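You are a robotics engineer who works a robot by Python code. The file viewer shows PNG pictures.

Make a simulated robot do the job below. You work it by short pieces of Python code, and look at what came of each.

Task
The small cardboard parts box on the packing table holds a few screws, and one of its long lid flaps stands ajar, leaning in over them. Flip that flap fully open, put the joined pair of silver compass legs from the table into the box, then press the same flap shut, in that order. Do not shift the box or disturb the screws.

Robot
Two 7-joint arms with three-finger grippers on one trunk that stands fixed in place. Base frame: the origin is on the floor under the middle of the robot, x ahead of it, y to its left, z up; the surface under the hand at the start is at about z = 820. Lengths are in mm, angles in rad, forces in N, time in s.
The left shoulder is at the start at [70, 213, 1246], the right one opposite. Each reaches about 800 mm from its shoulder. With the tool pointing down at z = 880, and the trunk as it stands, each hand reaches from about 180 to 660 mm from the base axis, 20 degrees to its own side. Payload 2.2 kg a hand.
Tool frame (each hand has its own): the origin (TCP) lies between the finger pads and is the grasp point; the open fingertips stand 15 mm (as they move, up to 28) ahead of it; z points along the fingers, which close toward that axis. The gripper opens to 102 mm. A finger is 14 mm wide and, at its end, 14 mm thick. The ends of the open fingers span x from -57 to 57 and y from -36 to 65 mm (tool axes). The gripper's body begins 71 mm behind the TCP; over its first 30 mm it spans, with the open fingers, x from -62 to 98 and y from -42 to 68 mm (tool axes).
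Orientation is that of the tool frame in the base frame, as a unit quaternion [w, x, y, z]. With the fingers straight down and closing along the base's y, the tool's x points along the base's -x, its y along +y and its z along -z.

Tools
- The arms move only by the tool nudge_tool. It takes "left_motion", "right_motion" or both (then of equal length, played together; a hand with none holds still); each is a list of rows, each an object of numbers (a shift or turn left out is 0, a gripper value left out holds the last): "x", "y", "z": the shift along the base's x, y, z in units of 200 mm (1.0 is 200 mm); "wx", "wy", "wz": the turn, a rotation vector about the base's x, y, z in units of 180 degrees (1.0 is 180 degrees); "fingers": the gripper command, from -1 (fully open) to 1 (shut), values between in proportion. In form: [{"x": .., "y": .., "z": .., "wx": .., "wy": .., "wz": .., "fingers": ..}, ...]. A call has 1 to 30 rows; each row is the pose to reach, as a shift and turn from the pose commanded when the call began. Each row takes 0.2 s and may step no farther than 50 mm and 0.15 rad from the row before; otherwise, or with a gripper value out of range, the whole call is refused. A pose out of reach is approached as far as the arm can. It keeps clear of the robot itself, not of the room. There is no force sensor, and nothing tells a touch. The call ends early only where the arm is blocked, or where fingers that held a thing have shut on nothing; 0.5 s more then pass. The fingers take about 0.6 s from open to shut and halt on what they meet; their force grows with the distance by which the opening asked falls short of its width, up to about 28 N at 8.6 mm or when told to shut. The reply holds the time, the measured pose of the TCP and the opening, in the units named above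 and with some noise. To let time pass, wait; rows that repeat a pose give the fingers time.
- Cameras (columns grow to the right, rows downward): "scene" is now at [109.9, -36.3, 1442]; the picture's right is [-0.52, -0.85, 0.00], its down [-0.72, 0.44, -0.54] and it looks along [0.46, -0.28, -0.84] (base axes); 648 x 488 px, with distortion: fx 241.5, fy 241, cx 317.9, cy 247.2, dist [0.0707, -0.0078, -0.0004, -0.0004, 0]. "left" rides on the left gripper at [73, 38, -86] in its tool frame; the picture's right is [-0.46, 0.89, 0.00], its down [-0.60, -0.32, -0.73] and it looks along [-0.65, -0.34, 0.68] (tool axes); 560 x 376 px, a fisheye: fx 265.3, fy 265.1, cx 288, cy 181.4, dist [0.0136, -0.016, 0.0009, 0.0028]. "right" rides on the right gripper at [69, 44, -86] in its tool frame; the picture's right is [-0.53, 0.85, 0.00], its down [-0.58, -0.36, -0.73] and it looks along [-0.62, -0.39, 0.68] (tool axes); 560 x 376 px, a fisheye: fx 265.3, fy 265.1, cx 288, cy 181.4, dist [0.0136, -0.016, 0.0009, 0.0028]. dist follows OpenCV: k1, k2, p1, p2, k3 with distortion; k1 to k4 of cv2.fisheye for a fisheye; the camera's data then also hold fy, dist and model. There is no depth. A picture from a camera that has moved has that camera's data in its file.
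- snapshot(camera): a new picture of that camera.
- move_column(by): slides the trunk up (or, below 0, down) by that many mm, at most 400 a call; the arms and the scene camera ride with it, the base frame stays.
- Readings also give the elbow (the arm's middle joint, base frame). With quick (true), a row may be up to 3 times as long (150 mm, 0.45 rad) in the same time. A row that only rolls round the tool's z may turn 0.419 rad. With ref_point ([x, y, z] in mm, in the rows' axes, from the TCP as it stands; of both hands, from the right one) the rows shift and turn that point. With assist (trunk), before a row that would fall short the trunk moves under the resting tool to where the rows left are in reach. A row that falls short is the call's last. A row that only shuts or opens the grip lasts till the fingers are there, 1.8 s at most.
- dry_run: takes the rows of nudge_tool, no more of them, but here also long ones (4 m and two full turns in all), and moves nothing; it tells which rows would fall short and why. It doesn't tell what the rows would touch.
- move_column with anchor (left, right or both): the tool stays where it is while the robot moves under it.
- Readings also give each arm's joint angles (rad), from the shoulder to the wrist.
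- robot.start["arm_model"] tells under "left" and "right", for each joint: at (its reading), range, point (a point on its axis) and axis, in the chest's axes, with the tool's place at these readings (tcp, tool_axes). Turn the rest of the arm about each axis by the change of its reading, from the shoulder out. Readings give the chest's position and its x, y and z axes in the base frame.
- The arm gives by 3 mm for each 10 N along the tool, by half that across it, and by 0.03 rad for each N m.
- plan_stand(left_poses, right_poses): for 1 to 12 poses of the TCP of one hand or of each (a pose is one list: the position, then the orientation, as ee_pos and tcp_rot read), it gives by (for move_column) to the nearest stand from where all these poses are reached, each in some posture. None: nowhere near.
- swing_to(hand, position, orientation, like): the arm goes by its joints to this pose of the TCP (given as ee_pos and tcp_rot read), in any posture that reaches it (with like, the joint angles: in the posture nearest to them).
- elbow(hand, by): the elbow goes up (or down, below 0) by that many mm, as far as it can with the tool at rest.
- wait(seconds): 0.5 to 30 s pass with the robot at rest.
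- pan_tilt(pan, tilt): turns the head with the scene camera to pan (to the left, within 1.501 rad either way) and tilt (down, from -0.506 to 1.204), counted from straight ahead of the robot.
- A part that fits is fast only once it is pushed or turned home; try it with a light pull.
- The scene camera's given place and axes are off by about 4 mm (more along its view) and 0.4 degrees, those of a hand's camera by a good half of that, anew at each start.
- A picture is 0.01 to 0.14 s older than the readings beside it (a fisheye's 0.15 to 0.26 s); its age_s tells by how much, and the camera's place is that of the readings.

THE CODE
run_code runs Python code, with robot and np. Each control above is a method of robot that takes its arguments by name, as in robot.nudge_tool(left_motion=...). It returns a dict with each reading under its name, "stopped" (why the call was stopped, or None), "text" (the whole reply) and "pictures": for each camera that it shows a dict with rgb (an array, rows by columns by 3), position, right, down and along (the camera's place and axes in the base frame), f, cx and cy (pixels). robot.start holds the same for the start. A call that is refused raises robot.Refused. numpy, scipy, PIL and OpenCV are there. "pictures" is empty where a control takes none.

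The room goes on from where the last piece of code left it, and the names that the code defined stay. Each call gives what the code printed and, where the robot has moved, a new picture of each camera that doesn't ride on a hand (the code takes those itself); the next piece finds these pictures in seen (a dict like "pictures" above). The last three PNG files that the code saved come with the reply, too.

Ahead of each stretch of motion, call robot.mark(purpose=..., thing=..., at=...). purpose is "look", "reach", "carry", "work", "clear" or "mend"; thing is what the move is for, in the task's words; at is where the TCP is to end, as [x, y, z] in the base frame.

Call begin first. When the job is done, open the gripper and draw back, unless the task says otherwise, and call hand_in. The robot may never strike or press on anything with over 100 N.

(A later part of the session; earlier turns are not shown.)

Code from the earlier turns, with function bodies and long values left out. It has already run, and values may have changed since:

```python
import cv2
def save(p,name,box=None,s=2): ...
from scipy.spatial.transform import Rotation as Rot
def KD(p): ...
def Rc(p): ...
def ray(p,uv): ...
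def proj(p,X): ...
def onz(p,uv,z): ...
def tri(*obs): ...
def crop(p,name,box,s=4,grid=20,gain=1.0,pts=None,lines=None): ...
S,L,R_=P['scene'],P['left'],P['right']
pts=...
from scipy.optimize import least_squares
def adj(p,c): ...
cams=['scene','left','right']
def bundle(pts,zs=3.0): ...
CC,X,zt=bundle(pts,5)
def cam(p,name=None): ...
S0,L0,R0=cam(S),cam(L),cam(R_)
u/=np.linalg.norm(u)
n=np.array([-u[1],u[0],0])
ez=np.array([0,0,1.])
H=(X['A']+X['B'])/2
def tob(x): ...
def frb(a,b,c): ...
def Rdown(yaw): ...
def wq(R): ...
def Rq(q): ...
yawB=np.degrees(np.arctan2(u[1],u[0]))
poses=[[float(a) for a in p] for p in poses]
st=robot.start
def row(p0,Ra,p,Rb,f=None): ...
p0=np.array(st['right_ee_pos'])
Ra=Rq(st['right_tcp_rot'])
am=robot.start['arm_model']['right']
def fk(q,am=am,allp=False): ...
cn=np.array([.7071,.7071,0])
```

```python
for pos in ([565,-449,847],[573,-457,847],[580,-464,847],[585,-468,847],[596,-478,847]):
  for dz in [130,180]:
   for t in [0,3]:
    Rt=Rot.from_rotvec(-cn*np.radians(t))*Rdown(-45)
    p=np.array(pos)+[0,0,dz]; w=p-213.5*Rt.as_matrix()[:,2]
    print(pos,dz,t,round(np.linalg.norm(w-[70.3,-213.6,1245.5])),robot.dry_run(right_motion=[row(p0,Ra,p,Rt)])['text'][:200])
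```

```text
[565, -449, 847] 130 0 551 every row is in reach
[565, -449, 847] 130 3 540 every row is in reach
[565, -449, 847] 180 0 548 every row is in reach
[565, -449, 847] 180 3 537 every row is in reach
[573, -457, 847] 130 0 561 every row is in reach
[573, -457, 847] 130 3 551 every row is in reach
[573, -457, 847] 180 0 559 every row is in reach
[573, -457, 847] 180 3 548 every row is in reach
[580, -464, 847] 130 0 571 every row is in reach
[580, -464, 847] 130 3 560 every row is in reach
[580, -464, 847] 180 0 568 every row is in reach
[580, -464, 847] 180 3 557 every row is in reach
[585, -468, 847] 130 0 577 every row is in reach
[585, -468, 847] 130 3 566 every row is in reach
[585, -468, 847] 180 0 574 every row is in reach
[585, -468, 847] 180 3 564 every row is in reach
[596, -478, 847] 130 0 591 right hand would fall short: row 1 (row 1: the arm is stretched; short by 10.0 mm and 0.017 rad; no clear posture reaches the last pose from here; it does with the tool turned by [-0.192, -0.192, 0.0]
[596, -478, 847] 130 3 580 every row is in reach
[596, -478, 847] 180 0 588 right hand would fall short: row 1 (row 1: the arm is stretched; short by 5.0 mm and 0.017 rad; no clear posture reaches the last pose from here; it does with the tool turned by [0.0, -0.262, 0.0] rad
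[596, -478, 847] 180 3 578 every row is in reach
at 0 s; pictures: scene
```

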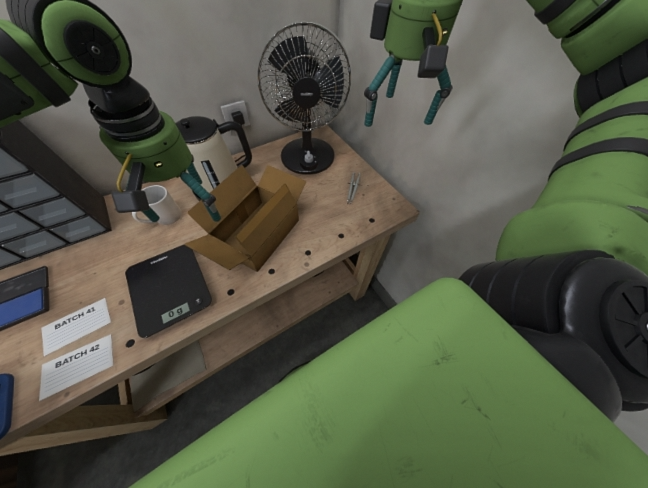

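```python
from scipy.spatial.transform import Slerp
from scipy.interpolate import PchipInterpolator
cmd={'left':[np.array([477.3,7.0,1127.0]),Rdown(0),-1.],'right':[np.array([410.2,-372.3,1212.6]),Rdown(0),-1.]}
def plan(hand,way,N,ease=True,fr=(0,1),f=None):
    """way: list of (pos,Rot); smooth path, N rows"""
    p0,R0_,f0=cmd[hand]; ps=np.array([p0]+[w[0] for w in way],float); Rs=Rot.concatenate([R0_]+[w[1] for w in way])
    seg=np.maximum(np.linalg.norm(np.diff(ps,axis=0),axis=1),250*(Rs[1:]*Rs[:-1].inv()).magnitude())+1e-6
    s=np.r_[0,np.cumsum(seg)]/seg.sum(); s[-1]=1
    t=np.arange(1,N+1)/N; e=np.clip(0.3*t+0.7*(3*t**2-2*t**3),0,1) if ease else t
    pp=PchipInterpolator(s,ps)(e); rr=Slerp(s,Rs)(e)
    ff=[f0]*N if f is None else f0+(f-f0)*np.clip((t-fr[0])/(fr[1]-fr[0]),0,1)
    return [(pp[i],rr[i],float(ff[i])) for i in range(N)]
def rows(hand,tr): return [row(cmd[hand][0],cmd[hand][1],p,R,f) for p,R,f in tr]
def go(left=None,right=None,dry=False,quiet=False):
    global last
    kw={}
    if left: kw['left_motion']=rows('left',left)
    if right: kw['right_motion']=rows('right',right)
    d=robot.dry_run(**kw)['text']
    if dry or 'every row is in reach' not in d:
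        print('DRY:',d)
        if dry: return None
        raise RuntimeError('not in reach')
    r=robot.nudge_tool(**kw); last=r
    for h,tr in (('left',left),('right',right)):
        if tr:
            cmd[h]=list(tr[-1])
            if not quiet or r['stopped']: print(h,'pos',r[h+'_ee_pos'],'err',(np.array(r[h+'_ee_pos'])-cmd[h][0]).round(1),'rot err',np.degrees((Rq(r[h+'_tcp_rot'])*cmd[h][1].inv()).as_rotvec()).round(2),'w',r[h+'_width'],'chest',r['chest position'],'stopped',r['stopped'],'t',r['clock'])
    return r
def snap(c): return cam(robot.snapshot(camera=c)['pictures'][c],c)
print('screw?',tob(onz(L0,(253,90),824)))
RL=Rot.from_rotvec(-n*np.radians(10))*Rdown(yawB); zL=RL.as_matrix()[:,2]; print(zL,RL.as_matrix()[:,1])
tgt=frb(-15,54,84)-27*zL
robot.mark(purpose='reach',thing='long lid flap that stands ajar',at=[float(a) for a in tgt])
r=go(left=plan('left',[(tgt,RL)],11,f=1,fr=(0,.7)))
print(r['text']); print(r['pictures'].keys())
L1,R1,S1=snap('left'),snap('right'),snap('scene')
save(L1,'left.png');save(R1,'right.png')
```

```text
screw? [-17.45602334  55.00632292 -78.25421969]
[ 0.08304921 -0.15250088 -0.98480775] [0.87821756 0.47826134 0.        ]
DRY: left hand would fall short: row 10, 11 (row 10: joint 7 at its end (1 is at the shoulder); short by 12.0 mm and 0.07 rad; another posture of the arm reaches the last pose; with assist the robot looks for a place from which the rows are in reach)
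Traceback (most recent call last):
  File "code9", line 36, in <module>
    r=go(left=plan('left',[(tgt,RL)],11,f=1,fr=(0,.7)))
  File "code9", line 24, in go
    raise RuntimeError('not in reach')
RuntimeError: not in reach
at 0 s; pictures: scene
```

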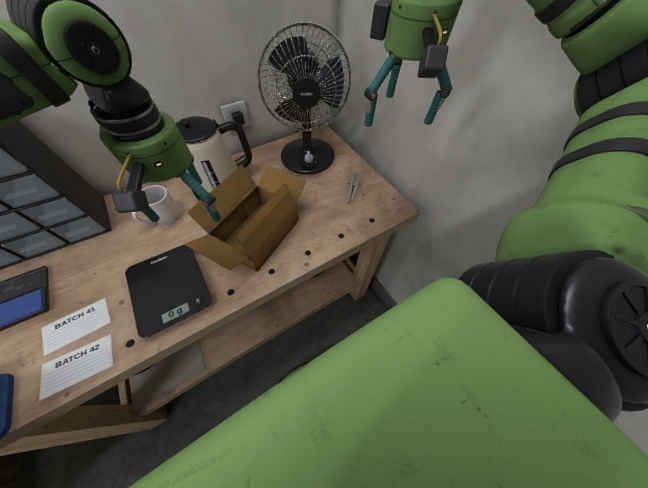

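```python
RL=Rot.from_rotvec(-n*np.radians(10))*Rdown(yawB+30); zL=RL.as_matrix()[:,2]
tgt=frb(-15,54,84)-27*zL
go(left=[(p-27*zL,RL,1) for p in [frb(-15,54,84),frb(-15,52,45),frb(-15,15,54),frb(-15,-30,45),frb(-15,-42,0)]],dry=True)
robot.mark(purpose='reach',thing='long lid flap that stands ajar',at=[float(a) for a in tgt])
r=go(left=plan('left',[(tgt,RL)],8,f=1,fr=(0,.7)))
print(r['text']); print(r['pictures'].keys())
L1,R1,S1=snap('left'),snap('right'),snap('scene')
save(L1,'left.png');save(R1,'right.png')
```

```text
DRY: every row is in reach
left pos [553.0, -100.5, 1012.3] err [-0.5 -1.5 -0.5] rot err [0.21 0.17 0.09] w 0.2 chest [0.4, -0.6, 1244.8] stopped None t 2.1
clock: 2.1
left_ee_pos: [553.0, -100.5, 1012.3]
left_tcp_rot: [0.059, 0.269, 0.959, -0.061]
left_width: 0.2
left_joint angles: [1.534, -0.099, -1.595, 0.922, -1.578, 1.365, -2.669]
left_elbow: [368.5, 153.8, 1236.7]
right_ee_pos: [410.7, -372.5, 1213.0]
right_tcp_rot: [0.0, 0.0, 1.0, 0.0]
right_width: 99.8
right_joint angles: [2.0, 1.222, -1.496, 1.749, -1.325, 2.011, -2.553]
right_elbow: [185.4, -486.6, 1299.7]
left joints allow a turn about the tool's z of: [0.349, -5.585]
trunk travel left (down, up): [-783.0, 157.0]
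chest position: [0.4, -0.6, 1244.8]
chest axes: [[1.0, 0.0, -0.0001], [0.0, 1.0, 0.0002], [0.0001, -0.0002, 1.0]]
head pan, tilt: [-0.546, 1.004]
dict_keys([])
at 2 s; pictures: scene, left.png, right.png
```

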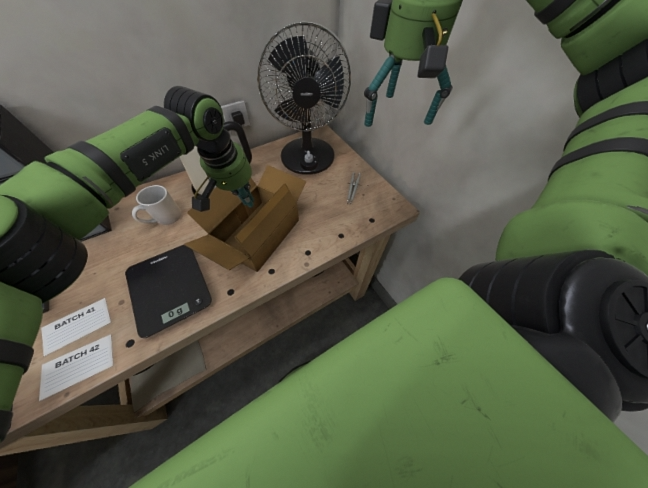

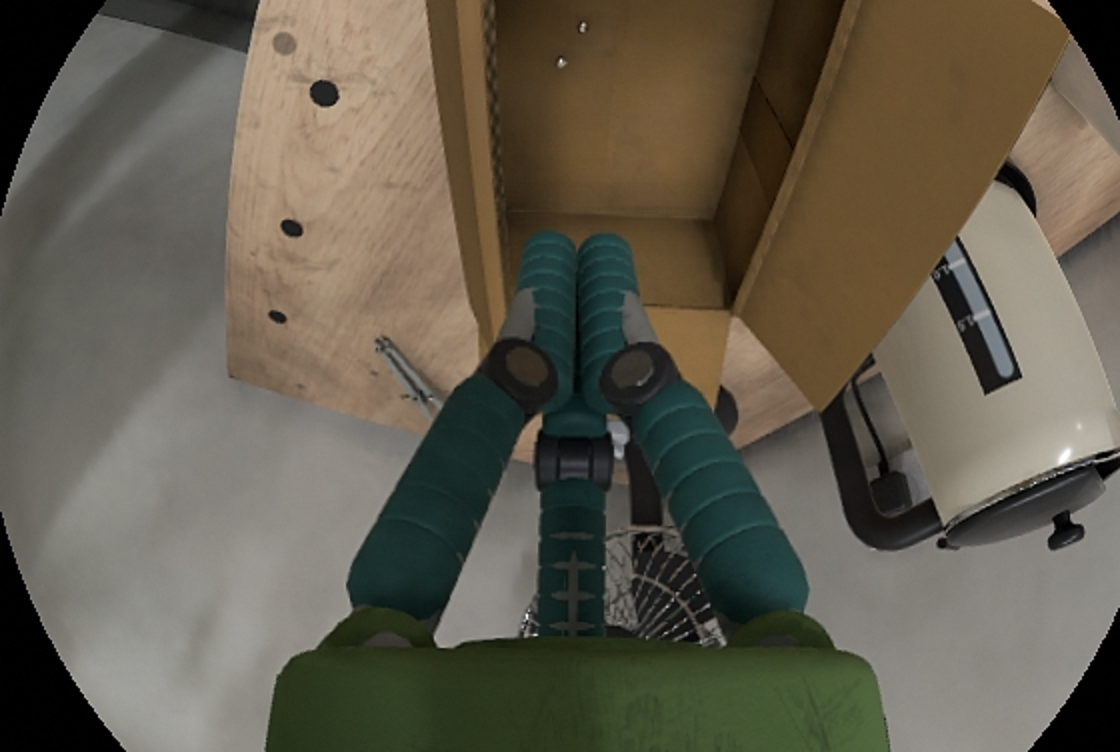

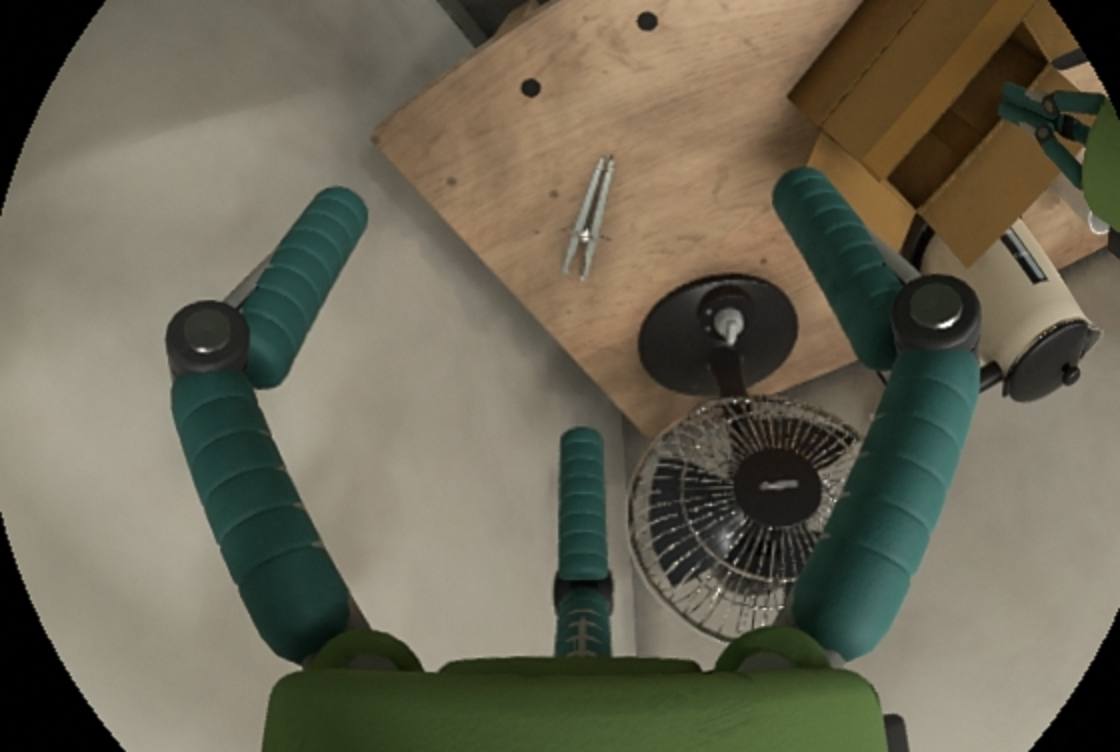

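```python
def boxlines(th=None):
    c=[(-107,0),(107,0),(107,143.5),(-107,143.5)]; ls=[]
    for i in range(4):
        a,b=c[i],c[(i+1)%4]; ls+=[(frb(*a,0),frb(*b,0)),(frb(*a,-80),frb(*b,-80)),(frb(*a,0),frb(*a,-80))]
    if th is not None:
        e=70.6*np.array([np.cos(np.radians(th)),np.sin(np.radians(th))])
        ls+=[(frb(-104,*e),frb(104,*e)),(frb(-104,0,0),frb(-104,*e)),(frb(104,0,0),frb(104,*e))]
    return ls
Tp=np.array(last['left_ee_pos']);TR=Rq(last['left_tcp_rot'])
tips=[Tp+TR.apply([8*np.cos(a),8*np.sin(a),z]) for a in np.radians([90,210,330]) for z in (20,27)]
crop(L1,'left.png',(170,0,450,230),4,lines=boxlines(64.5),pts=tips,gain=1.3)
crop(R1,'right.png',(440,0,560,110),8,lines=boxlines(64.5),pts=tips,gain=1.3)
crop(L1,'l2.png',(200,0,320,70),9,gain=1.4,grid=10)
for uv in [(291,13),(280.3,30.7)]: print(tob(onz(L1,uv,827)))
```

```text
[-17.27507863  54.42440767 -75.25421969]
[  3.19178351  44.61859051 -75.25421969]
at 2 s; pictures: left.png, right.png, l2.png
```

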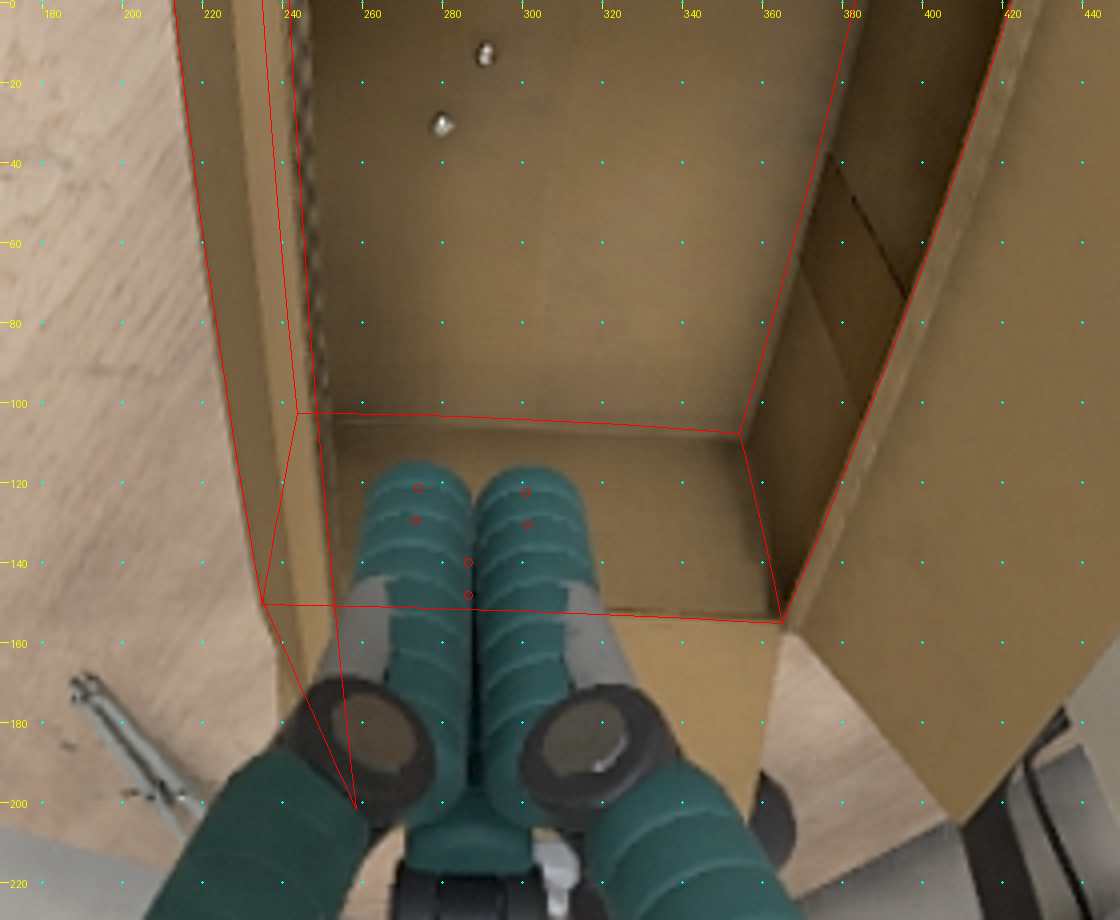

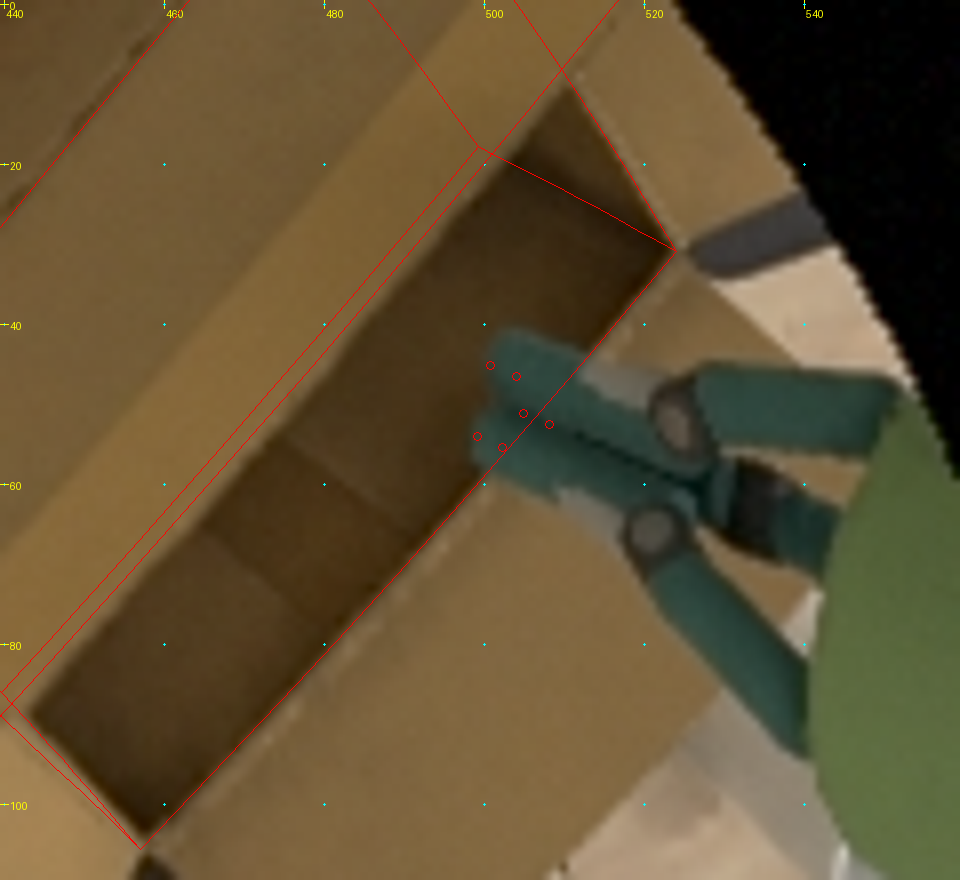

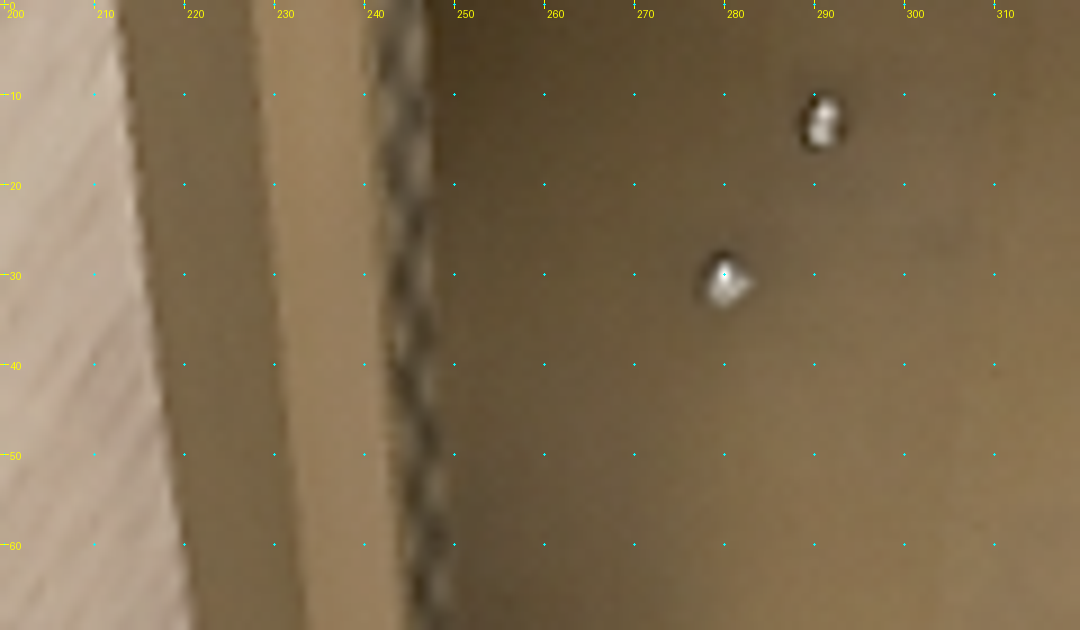

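```python
def gray(p): return cv2.GaussianBlur(np.log(p['rgb'].astype(np.float32)+8),(0,0),0.8)
def shift(a,b,uv,h=8):
    ga,gb=gray(a),gray(b)
    from scipy.ndimage import map_coordinates as mc
    yy,xx=np.mgrid[-h:h+1,-h:h+1]
    def pat(g,d):
        P_=np.stack([mc(g[:,:,c],[yy+uv[1]+d[1],xx+uv[0]+d[0]],order=1) for c in range(3)]); P_=P_-P_.mean((1,2),keepdims=True); return (P_/P_.std()).ravel().astype(float)
    A=pat(ga,(0,0)); o=least_squares(lambda d:pat(gb,d-10)-A,[10.01,10.01],diff_step=1e-2); return (o.x-10).round(2)
def boxcheck():
    global Rn,Sn
    Rn,Sn=snap('right'),snap('scene')
    ref=shift(R0,Rn,(323,11)); sref=shift(S0,Sn,(307,252))
    o={k:(shift(R0,Rn,uv)-ref).round(2) for k,uv in dict(farR=(483,131),C=(458,105),B0=(395,47)).items()}
    o.update({k:(shift(S0,Sn,uv,6)-sref).round(2) for k,uv in dict(s_rF=(268,166),s_rN=(304,181)).items()})
    return o
def fmt(o): return ' '.join(f'{k}({v[0]:.2f},{v[1]:.2f})' for k,v in o.items())
offL=RL.apply([6.9,-4,20]); uL=tob(cmd['left'][0]+offL)[0]; print(tob(cmd['left'][0]+offL))
def open_c(th):
    t=np.radians(th)
    if th<=90: return np.array([70.6*np.cos(t)+8.5,70.6*np.sin(t)-11])
    r=59.6-7*(t-np.pi/2); return r*np.array([np.cos(t),np.sin(t)])+8.5*np.array([np.sin(t),-np.cos(t)])
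def open_p(th): return frb(uL,*open_c(th))-offL
print(fmt(boxcheck()))
robot.mark(purpose='work',thing='long lid flap: flip it fully open',at=[float(a) for a in open_p(150)])
go(left=plan('left',[(frb(uL,44,55)-offL,RL),(open_p(64.5),RL),(open_p(70),RL),(open_p(74),RL)],7))
print(fmt(boxcheck()))
L2=snap('left')
crop(L2,'left.png',(170,0,450,230),3,lines=boxlines(74),gain=1.3)
crop(Rn,'right.png',(380,0,560,140),5,lines=boxlines(74),gain=1.3)
```

```text
[-20.13071461  47.08589838  90.20330287]
farR(0.05,0.22) C(0.00,-0.02) B0(-0.05,0.06) s_rF(-0.02,-0.11) s_rN(-0.11,-0.19)
left pos [536.6, -107.0, 979.7] err [-0.1  1.1  0.2] rot err [0.31 0.14 0.09] w 0.2 chest [0.3, -0.3, 1244.8] stopped None t 4.0
farR(-0.46,-0.61) C(0.17,-2.32) B0(-2.19,-1.64) s_rF(0.02,0.95) s_rN(1.17,-0.11)
at 4 s; pictures: scene, left.png, right.png
```

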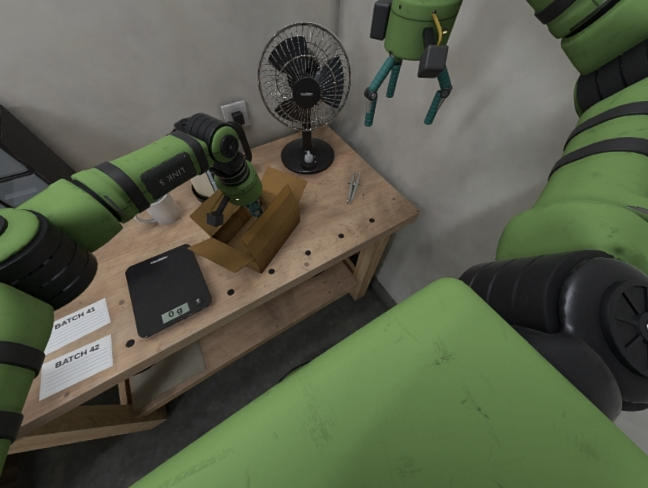

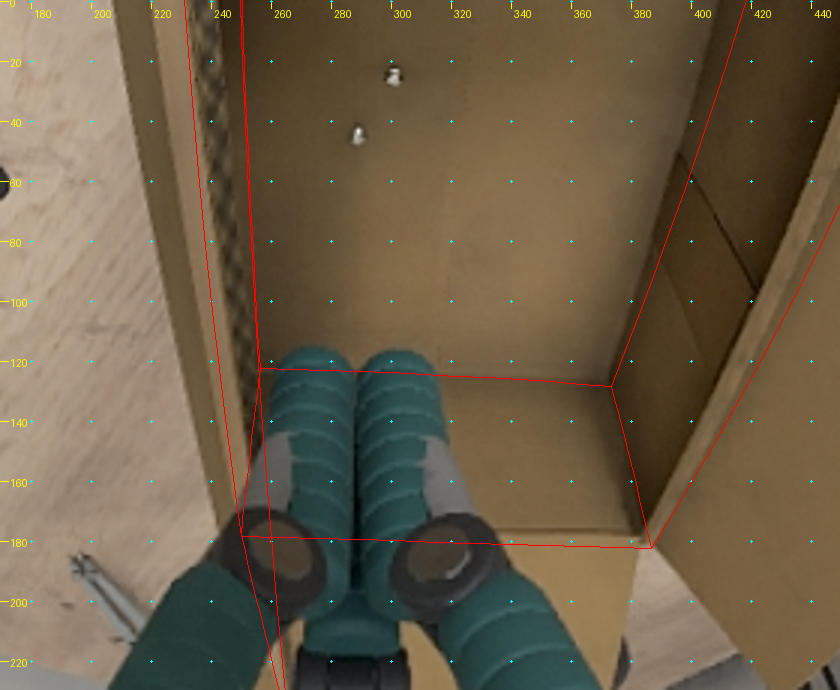

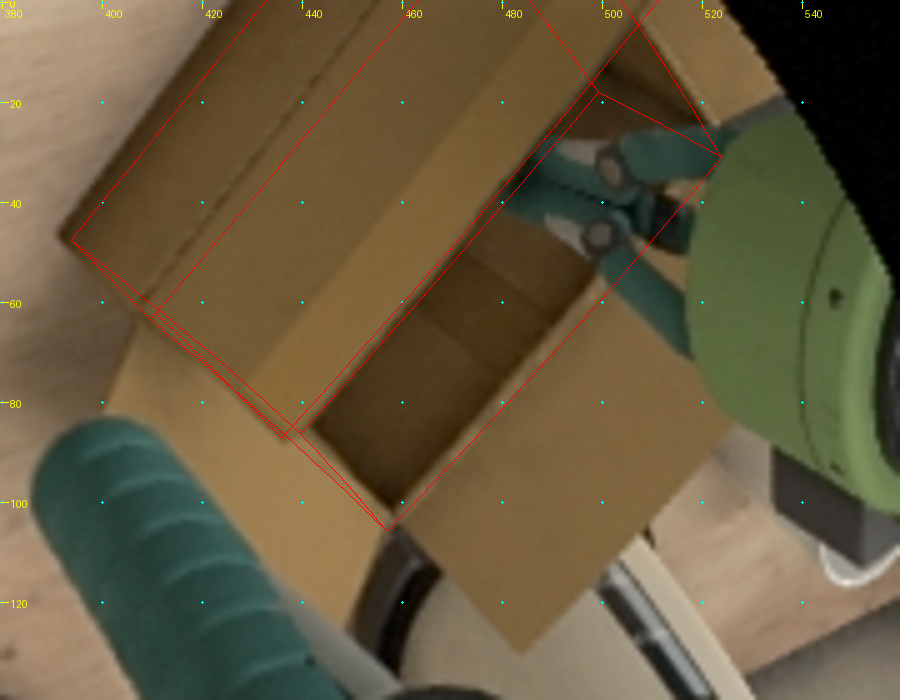

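```python
S2,R2=Sn,Rn
crop(S2,'scene.png',(180,155,320,280),8,grid=10,gain=1.4,pts=[X[k] for k in list(X)[:14]])
crop(R2,'right.png',(370,0,560,150),6,gain=1.4,pts=[X[k] for k in list(X)[:14]])
crop(L2,'left.png',(130,0,530,290),3,gain=1.3,pts=[X[k] for k in list(X)[:16]]+[X['hole3'],X['hole4']])
for uv in [(300.7,24.7),(289,44.3)]: print(tob(onz(L2,uv,827)))
```

```text
[-20.62123741  43.29978375 -75.25421969]
[-5.47906106e-02  3.41691965e+01 -7.52542197e+01]
at 4 s; pictures: scene.png, right.png, left.png
```

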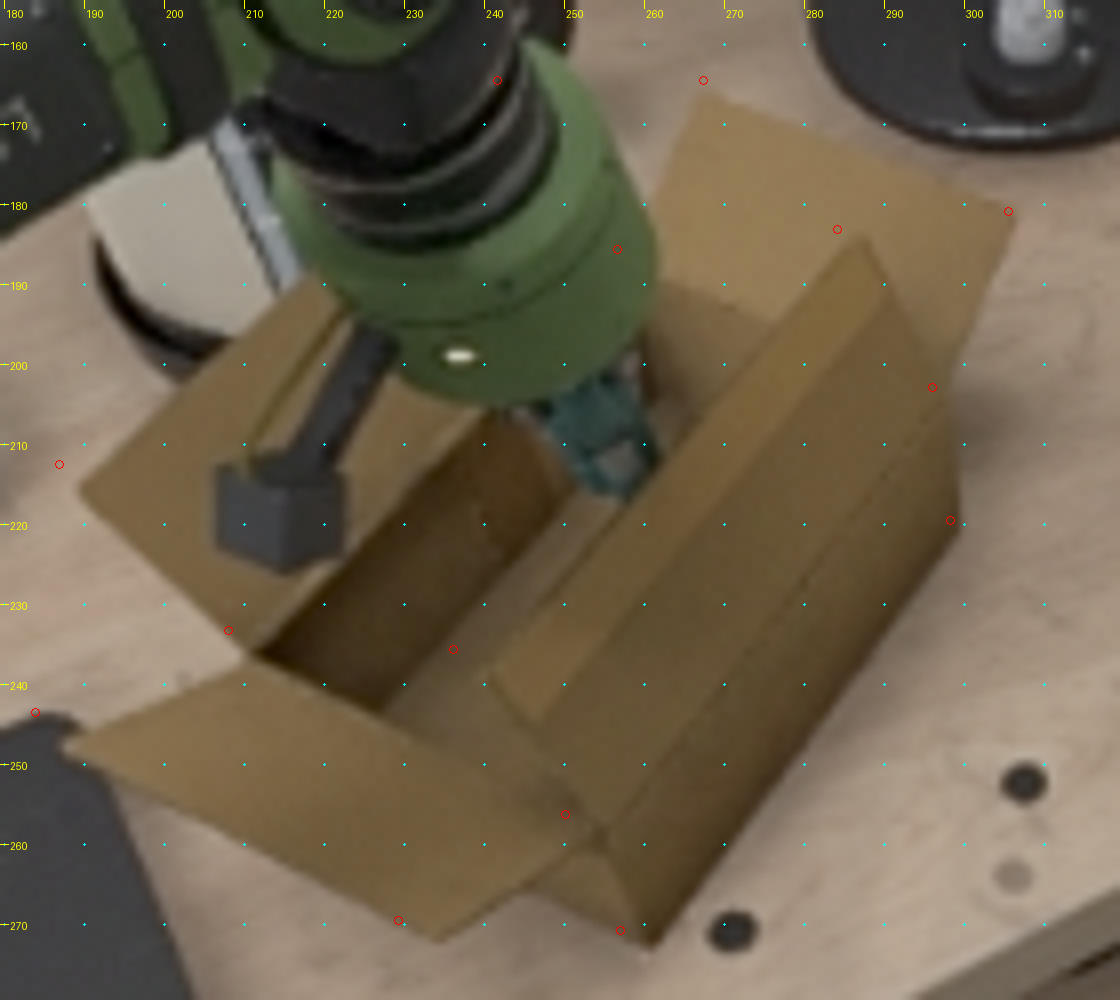

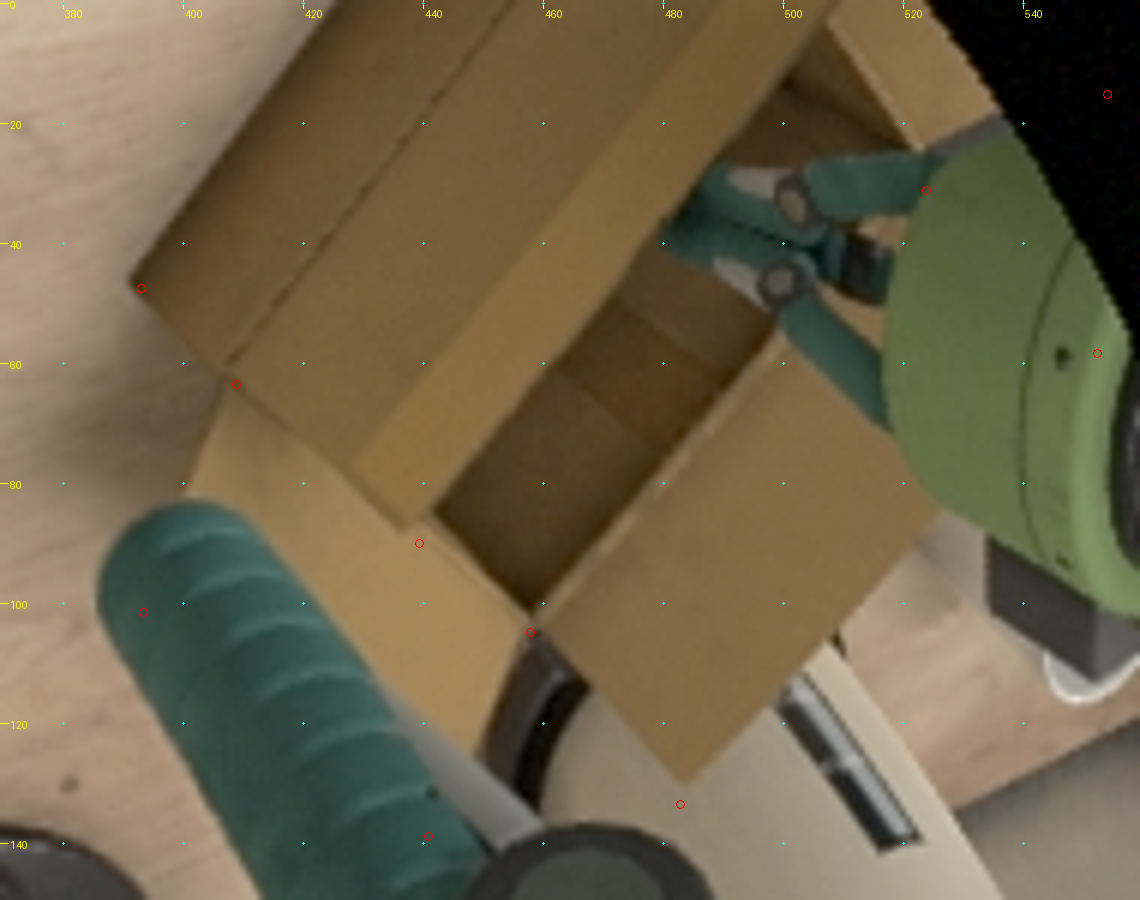

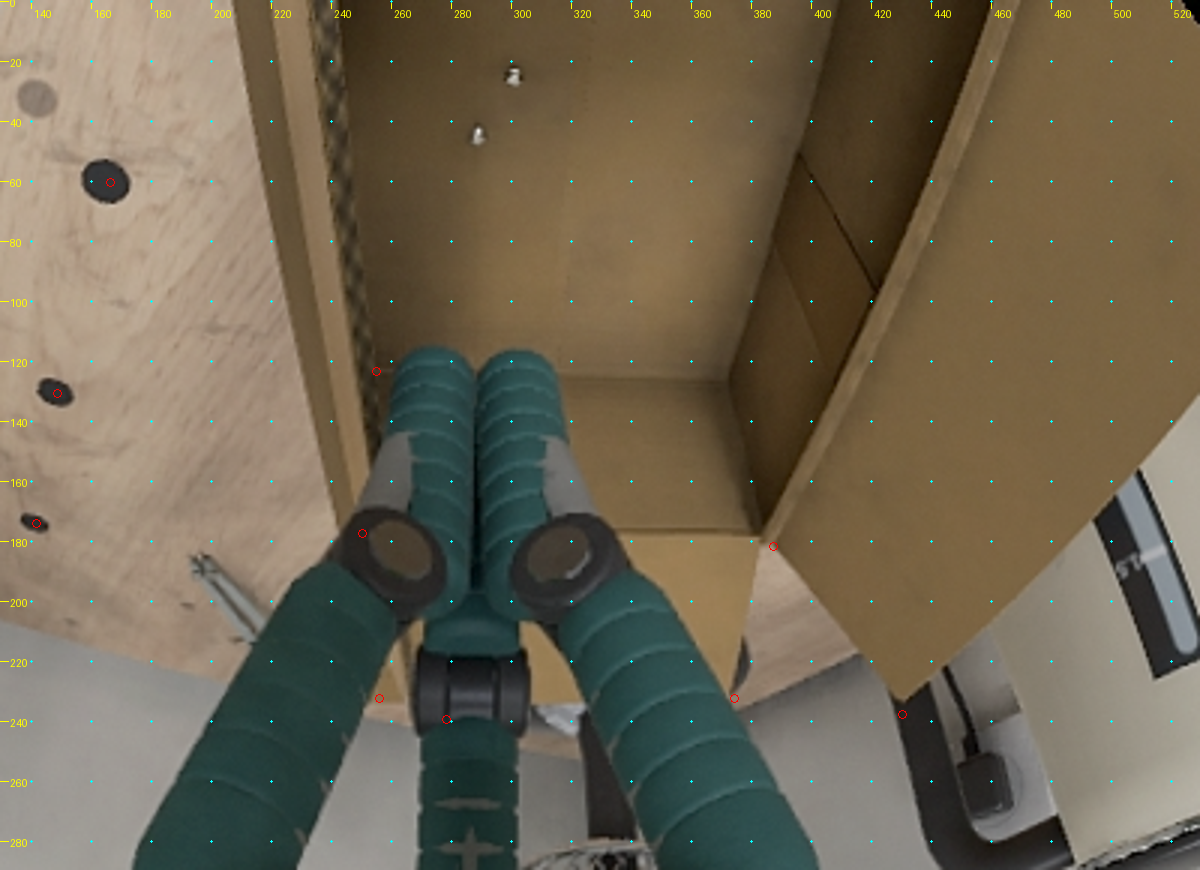

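```python
XB={k:tob(X[k]) for k in list(X)[:14]}
H0,u0,n0=H.copy(),u.copy(),n.copy(); B0m=np.array([u0,n0,ez]).T
ctr=np.array([0,72,-83.])
def model(v,k):
    x=XB[k].copy()
    if k in 'EF': x=Rot.from_rotvec([np.radians(v[3]),0,0]).apply(x)
    R=Rot.from_euler('z',v[2],degrees=True)
    if len(v)>4:
        pv=np.array([0,0,-83.]); x=Rot.from_rotvec([np.radians(v[4]),0,0]).apply(x-pv)+pv
    return H0+B0m@(R.apply(x-ctr)+ctr+[v[0],v[1],0])
def fitbox(obs,tip=True,v0=None):
    f=lambda v:np.concatenate([proj(p,model(v,k))[0]-uv for k,p,uv in obs])
    o=least_squares(f,v0 if v0 is not None else np.zeros(5 if tip else 4),loss='soft_l1')
    print('du,dn,yaw,dflap,tip',o.x.round(2),'rms',np.sqrt((o.fun**2).mean()).round(2)); print([(k,np.linalg.norm(r).round(1).item()) for (k,_,_),r in zip(obs,o.fun.reshape(-1,2))]); return o.x
obs=[('A',S2,(254.3,258.8)),('A0',S2,(261,273)),('B0',S2,(299.6,220.4)),('D',S2,(211,236)),('farL',S2,(189.2,215.7)),('lflapF',S2,(186.8,248)),('lflapN',S2,(234.3,272.3)),('rflapF',S2,(267.3,165.8)),('rflapN',S2,(306.6,181.5)),('E',S2,(240.7,238.6)),('F',S2,(287.3,183.6)),
('B0',R2,(390.8,46.2)),('B',R2,(406.5,61.3)),('C',R2,(458,102.5)),('farR',R2,(483.7,130.3)),('F',R2,(436.7,87.7))]
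v2=fitbox(obs); fitbox(obs,False)
```

```text
du,dn,yaw,dflap,tip [-2.04 -9.05  1.88  2.08  0.26] rms 0.31
[('A', 0.4), ('A0', 0.4), ('B0', 0.3), ('D', 0.6), ('farL', 0.2), ('lflapF', 0.7), ('lflapN', 0.1), ('rflapF', 0.3), ('rflapN', 0.1), ('E', 0.4), ('F', 0.9), ('B0', 0.1), ('B', 0.4), ('C', 0.5), ('farR', 0.1), ('F', 0.5)]
du,dn,yaw,dflap,tip [-1.97 -9.18  1.87  2.58] rms 0.32
[('A', 0.4), ('A0', 0.4), ('B0', 0.3), ('D', 0.6), ('farL', 0.3), ('lflapF', 0.7), ('lflapN', 0.0), ('rflapF', 0.2), ('rflapN', 0.2), ('E', 0.4), ('F', 0.8), ('B0', 0.1), ('B', 0.5), ('C', 0.6), ('farR', 0.2), ('F', 0.5)]
at 4 s; pictures: none, as the robot has not moved
```

```python
def setbox(v):
    global H,u,n,yawB
    R=Rot.from_euler('z',v[2],degrees=True)
    H=H0+B0m@(R.apply(-ctr)+ctr+[v[0],v[1],0]); u=R.apply(u0); n=R.apply(n0); yawB=np.degrees(np.arctan2(u[1],u[0]))
def onplane(p,uv,ax,val):
    o,d=ray(p,uv); o=tob(o); d=np.array([d@u,d@n,d[2]]); return (o+d*(val-o[ax])/d[ax]).round(1)
setbox([0,0,0])
print('L1 rim',[onplane(L1,uv,2,0) for uv in [(325,151.7),(362,153)]], 'floor',[onplane(L1,uv,2,-80) for uv in [(260,106.5),(354,110.5)]])
print('L0 rim',[onplane(L0,uv,2,0) for uv in [(208,165),(257,186.5)]])
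print('corner top',tob(tri((L1,(363,153)),(L0,(259.5,186.5)),(R0,(457.5,103.3)))[0]),'floor',tob(tri((L1,(355,110.5)),(L0,(261.5,158)),(S0,(261.3,201.5)))[0]))
vb=[-2.0,-9.15,1.87]; setbox(vb)
print('L2 rim',[onplane(L2,uv,2,0) for uv in [(320,176.3),(381,176.3)]],'floor',[onplane(L2,uv,2,-80) for uv in [(320,125.5),(372.5,127)]])
print('corner top',tob(tri((L2,(382,176.3)),(R2,(457.7,100.8)))[0]))
print('R2 wall',[onplane(R2,uv,1,141) for uv in [(442,84.5),(457.5,100.5)]],[onplane(R2,uv,2,0) for uv in [(407.5,63),(457,103)]])
print('kettle knob',tob(tri((L0,(352,284)),(R0,(535.5,187)))[0]),tri((L0,(352,284)),(R0,(535.5,187))), 'gauge top',tob(tri((L0,(336,232)),(S0,(204.5,160.3)),(R0,(520,140.5)))[0]))
crop(L2,'left.png',(300,110,440,250),7,gain=1.3,grid=10)
crop(R2,'right.png',(395,50,485,135),11,gain=1.2,grid=10)
```

```text
L1 rim [array([104.1,  97.2,   0. ]), array([103.2, 138.8,   0. ])] floor [array([112.9,  20.7, -80. ]), array([111.7, 143.9, -80. ])]
L0 rim [array([103. ,  44.2,   0. ]), array([103.7, 138.8,   0. ])]
corner top [102.72289259 141.36040976  -0.65421969] floor [100.9516395  140.61699703 -68.95421969]
L2 rim [array([101.9,  75.7,   0. ]), array([100.2, 139. ,   0. ])] floor [array([110.7,  81.9, -80. ]), array([109.3, 147.5, -80. ])]
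corner top [102.93671878 141.91848027  -1.35421969]
R2 wall [array([104.3, 141. , -67.6]), array([102.9, 141. ,  -0.3])] [array([108.4,   2. ,   0. ]), array([107.3, 144.2,   0. ])]
kettle knob [ 91.31976604 328.99399018 152.34578031] (array([ 837.6,  -58.8, 1054.6]), [1.6, 1.6]) gauge top [ 60.25223722 273.36613158  77.84578031]
at 4 s; pictures: left.png, right.png
```

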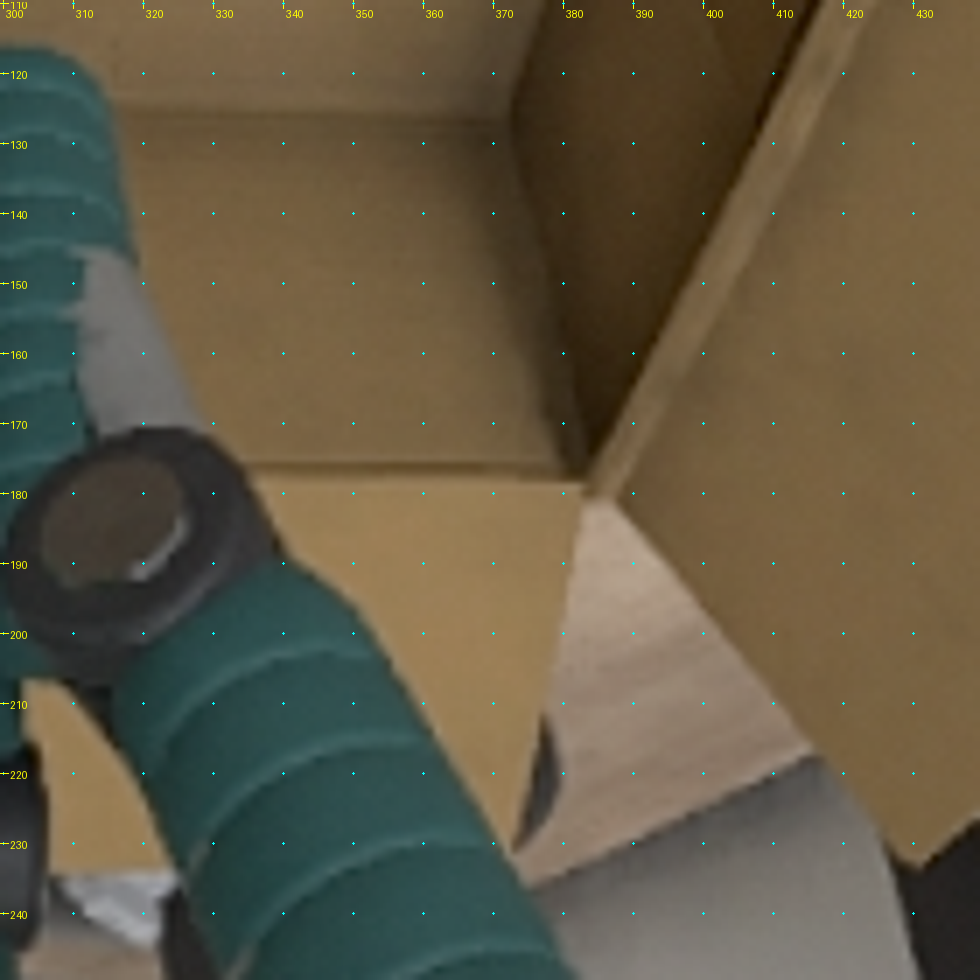

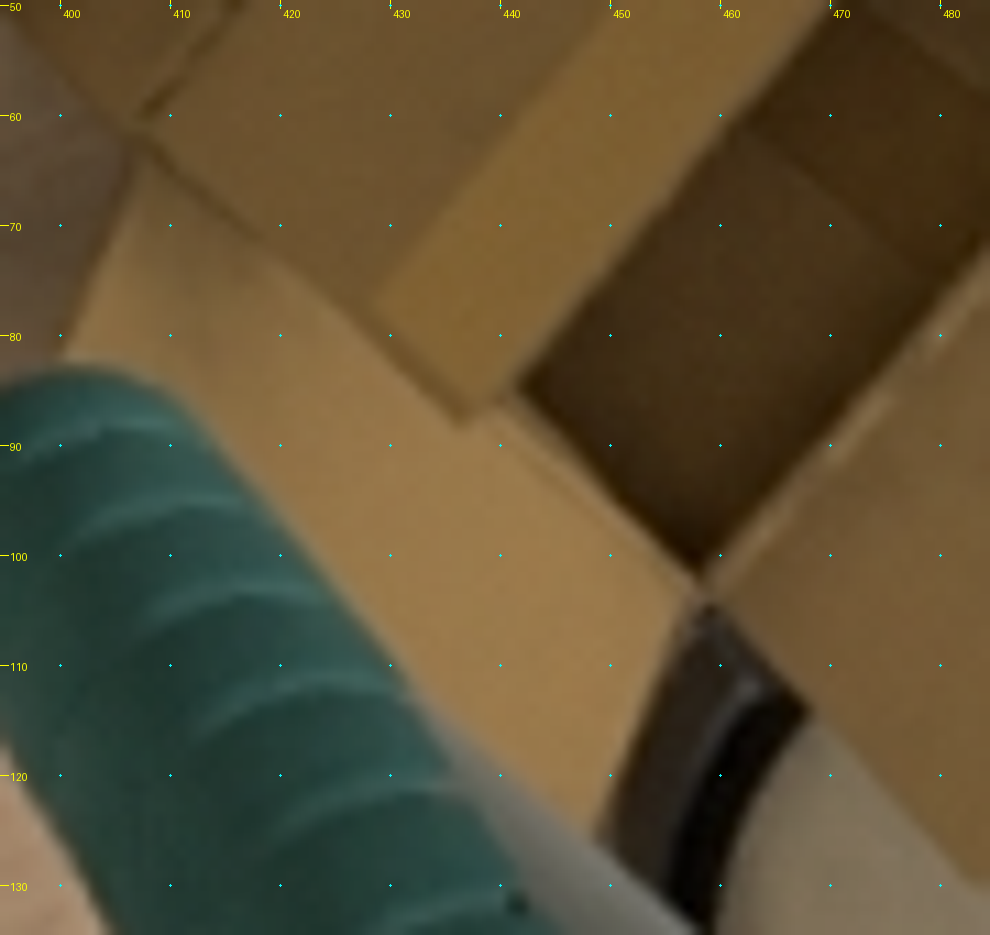

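```python
RS=Rdown(yawB-30)
tr=plan('right',[(frb(104,70,118),RS),(frb(88.5,80,70),RS),(frb(88.5,80,39),RS)],20,f=0.08,fr=(0,.6))
aL=cmd['left'][0]
def dl(x):
    t=np.clip((x-aL)@(-zL),0,230); return np.linalg.norm(x-(aL-zL*t))
print([round(dl(p+R.apply([69,44,-86]))) for p,R,f in tr]); print([round(min(dl(p+R.apply([0,0,-z])) for z in (0,70,140,213))) for p,R,f in tr])
robot.mark(purpose='reach',thing='cardboard parts box: steady it by its rim',at=[float(a) for a in frb(88.5,80,27)])
r=go(right=tr); print(r['text'])
L3,R3,S3=snap('left'),snap('right'),snap('scene')
def tipsof(h,rho,zs=(21,28)):
    Tp=np.array(last[h+'_ee_pos']);TR=Rq(last[h+'_tcp_rot'])
    return [Tp+TR.apply([rho*np.cos(a),rho*np.sin(a),z]) for a in np.radians([90,210,330]) for z in zs]
rim=[(frb(103.3,3,0),frb(103.3,141,0)),(frb(107.5,0,0),frb(107.5,144,0))]
crop(L3,'left.png',(220,80,460,260),4,gain=1.3,pts=tipsof('right',30),lines=rim)
crop(R3,'right.png',(130,0,450,260),4,gain=1.3,pts=tipsof('right',30),lines=rim)
```

```text
[312, 294, 272, 247, 219, 192, 166, 144, 130, 123, 123, 127, 132, 138, 143, 140, 136, 135, 133, 132]
[309, 298, 284, 269, 254, 238, 223, 209, 196, 184, 173, 162, 152, 142, 132, 121, 114, 114, 116, 116]
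right pos [622.5, -183.3, 941.2] err [ 1.  -0.8 -0.1] rot err [-0.08  0.08  0.21] w 45.0 chest [0.5, 0.0, 1244.0] stopped None t 8.4
clock: 8.4
left_ee_pos: [536.7, -106.9, 979.6]
left_tcp_rot: [0.059, 0.269, 0.959, -0.061]
left_width: 0.2
left_joint angles: [1.484, -0.093, -1.634, 0.997, -1.62, 1.309, -2.594]
left_elbow: [366.2, 157.5, 1217.9]
right_ee_pos: [622.5, -183.3, 941.2]
right_tcp_rot: [0.0, 0.703, 0.711, -0.001]
right_width: 45.0
right_joint angles: [1.457, 0.305, -1.705, 0.757, -1.525, 1.379, -1.126]
right_elbow: [364.3, -277.0, 1206.9]
right joints allow a turn about the tool's z of: [4.014, -1.745]
trunk travel left (down, up): [-783.0, 157.0]
chest position: [0.5, 0.0, 1244.0]
chest axes: [[1.0, 0.0, -0.0001], [0.0, 1.0, 0.0], [0.0001, 0.0, 1.0]]
head pan, tilt: [-0.546, 1.004]
at 8 s; pictures: scene, left.png, right.png
```

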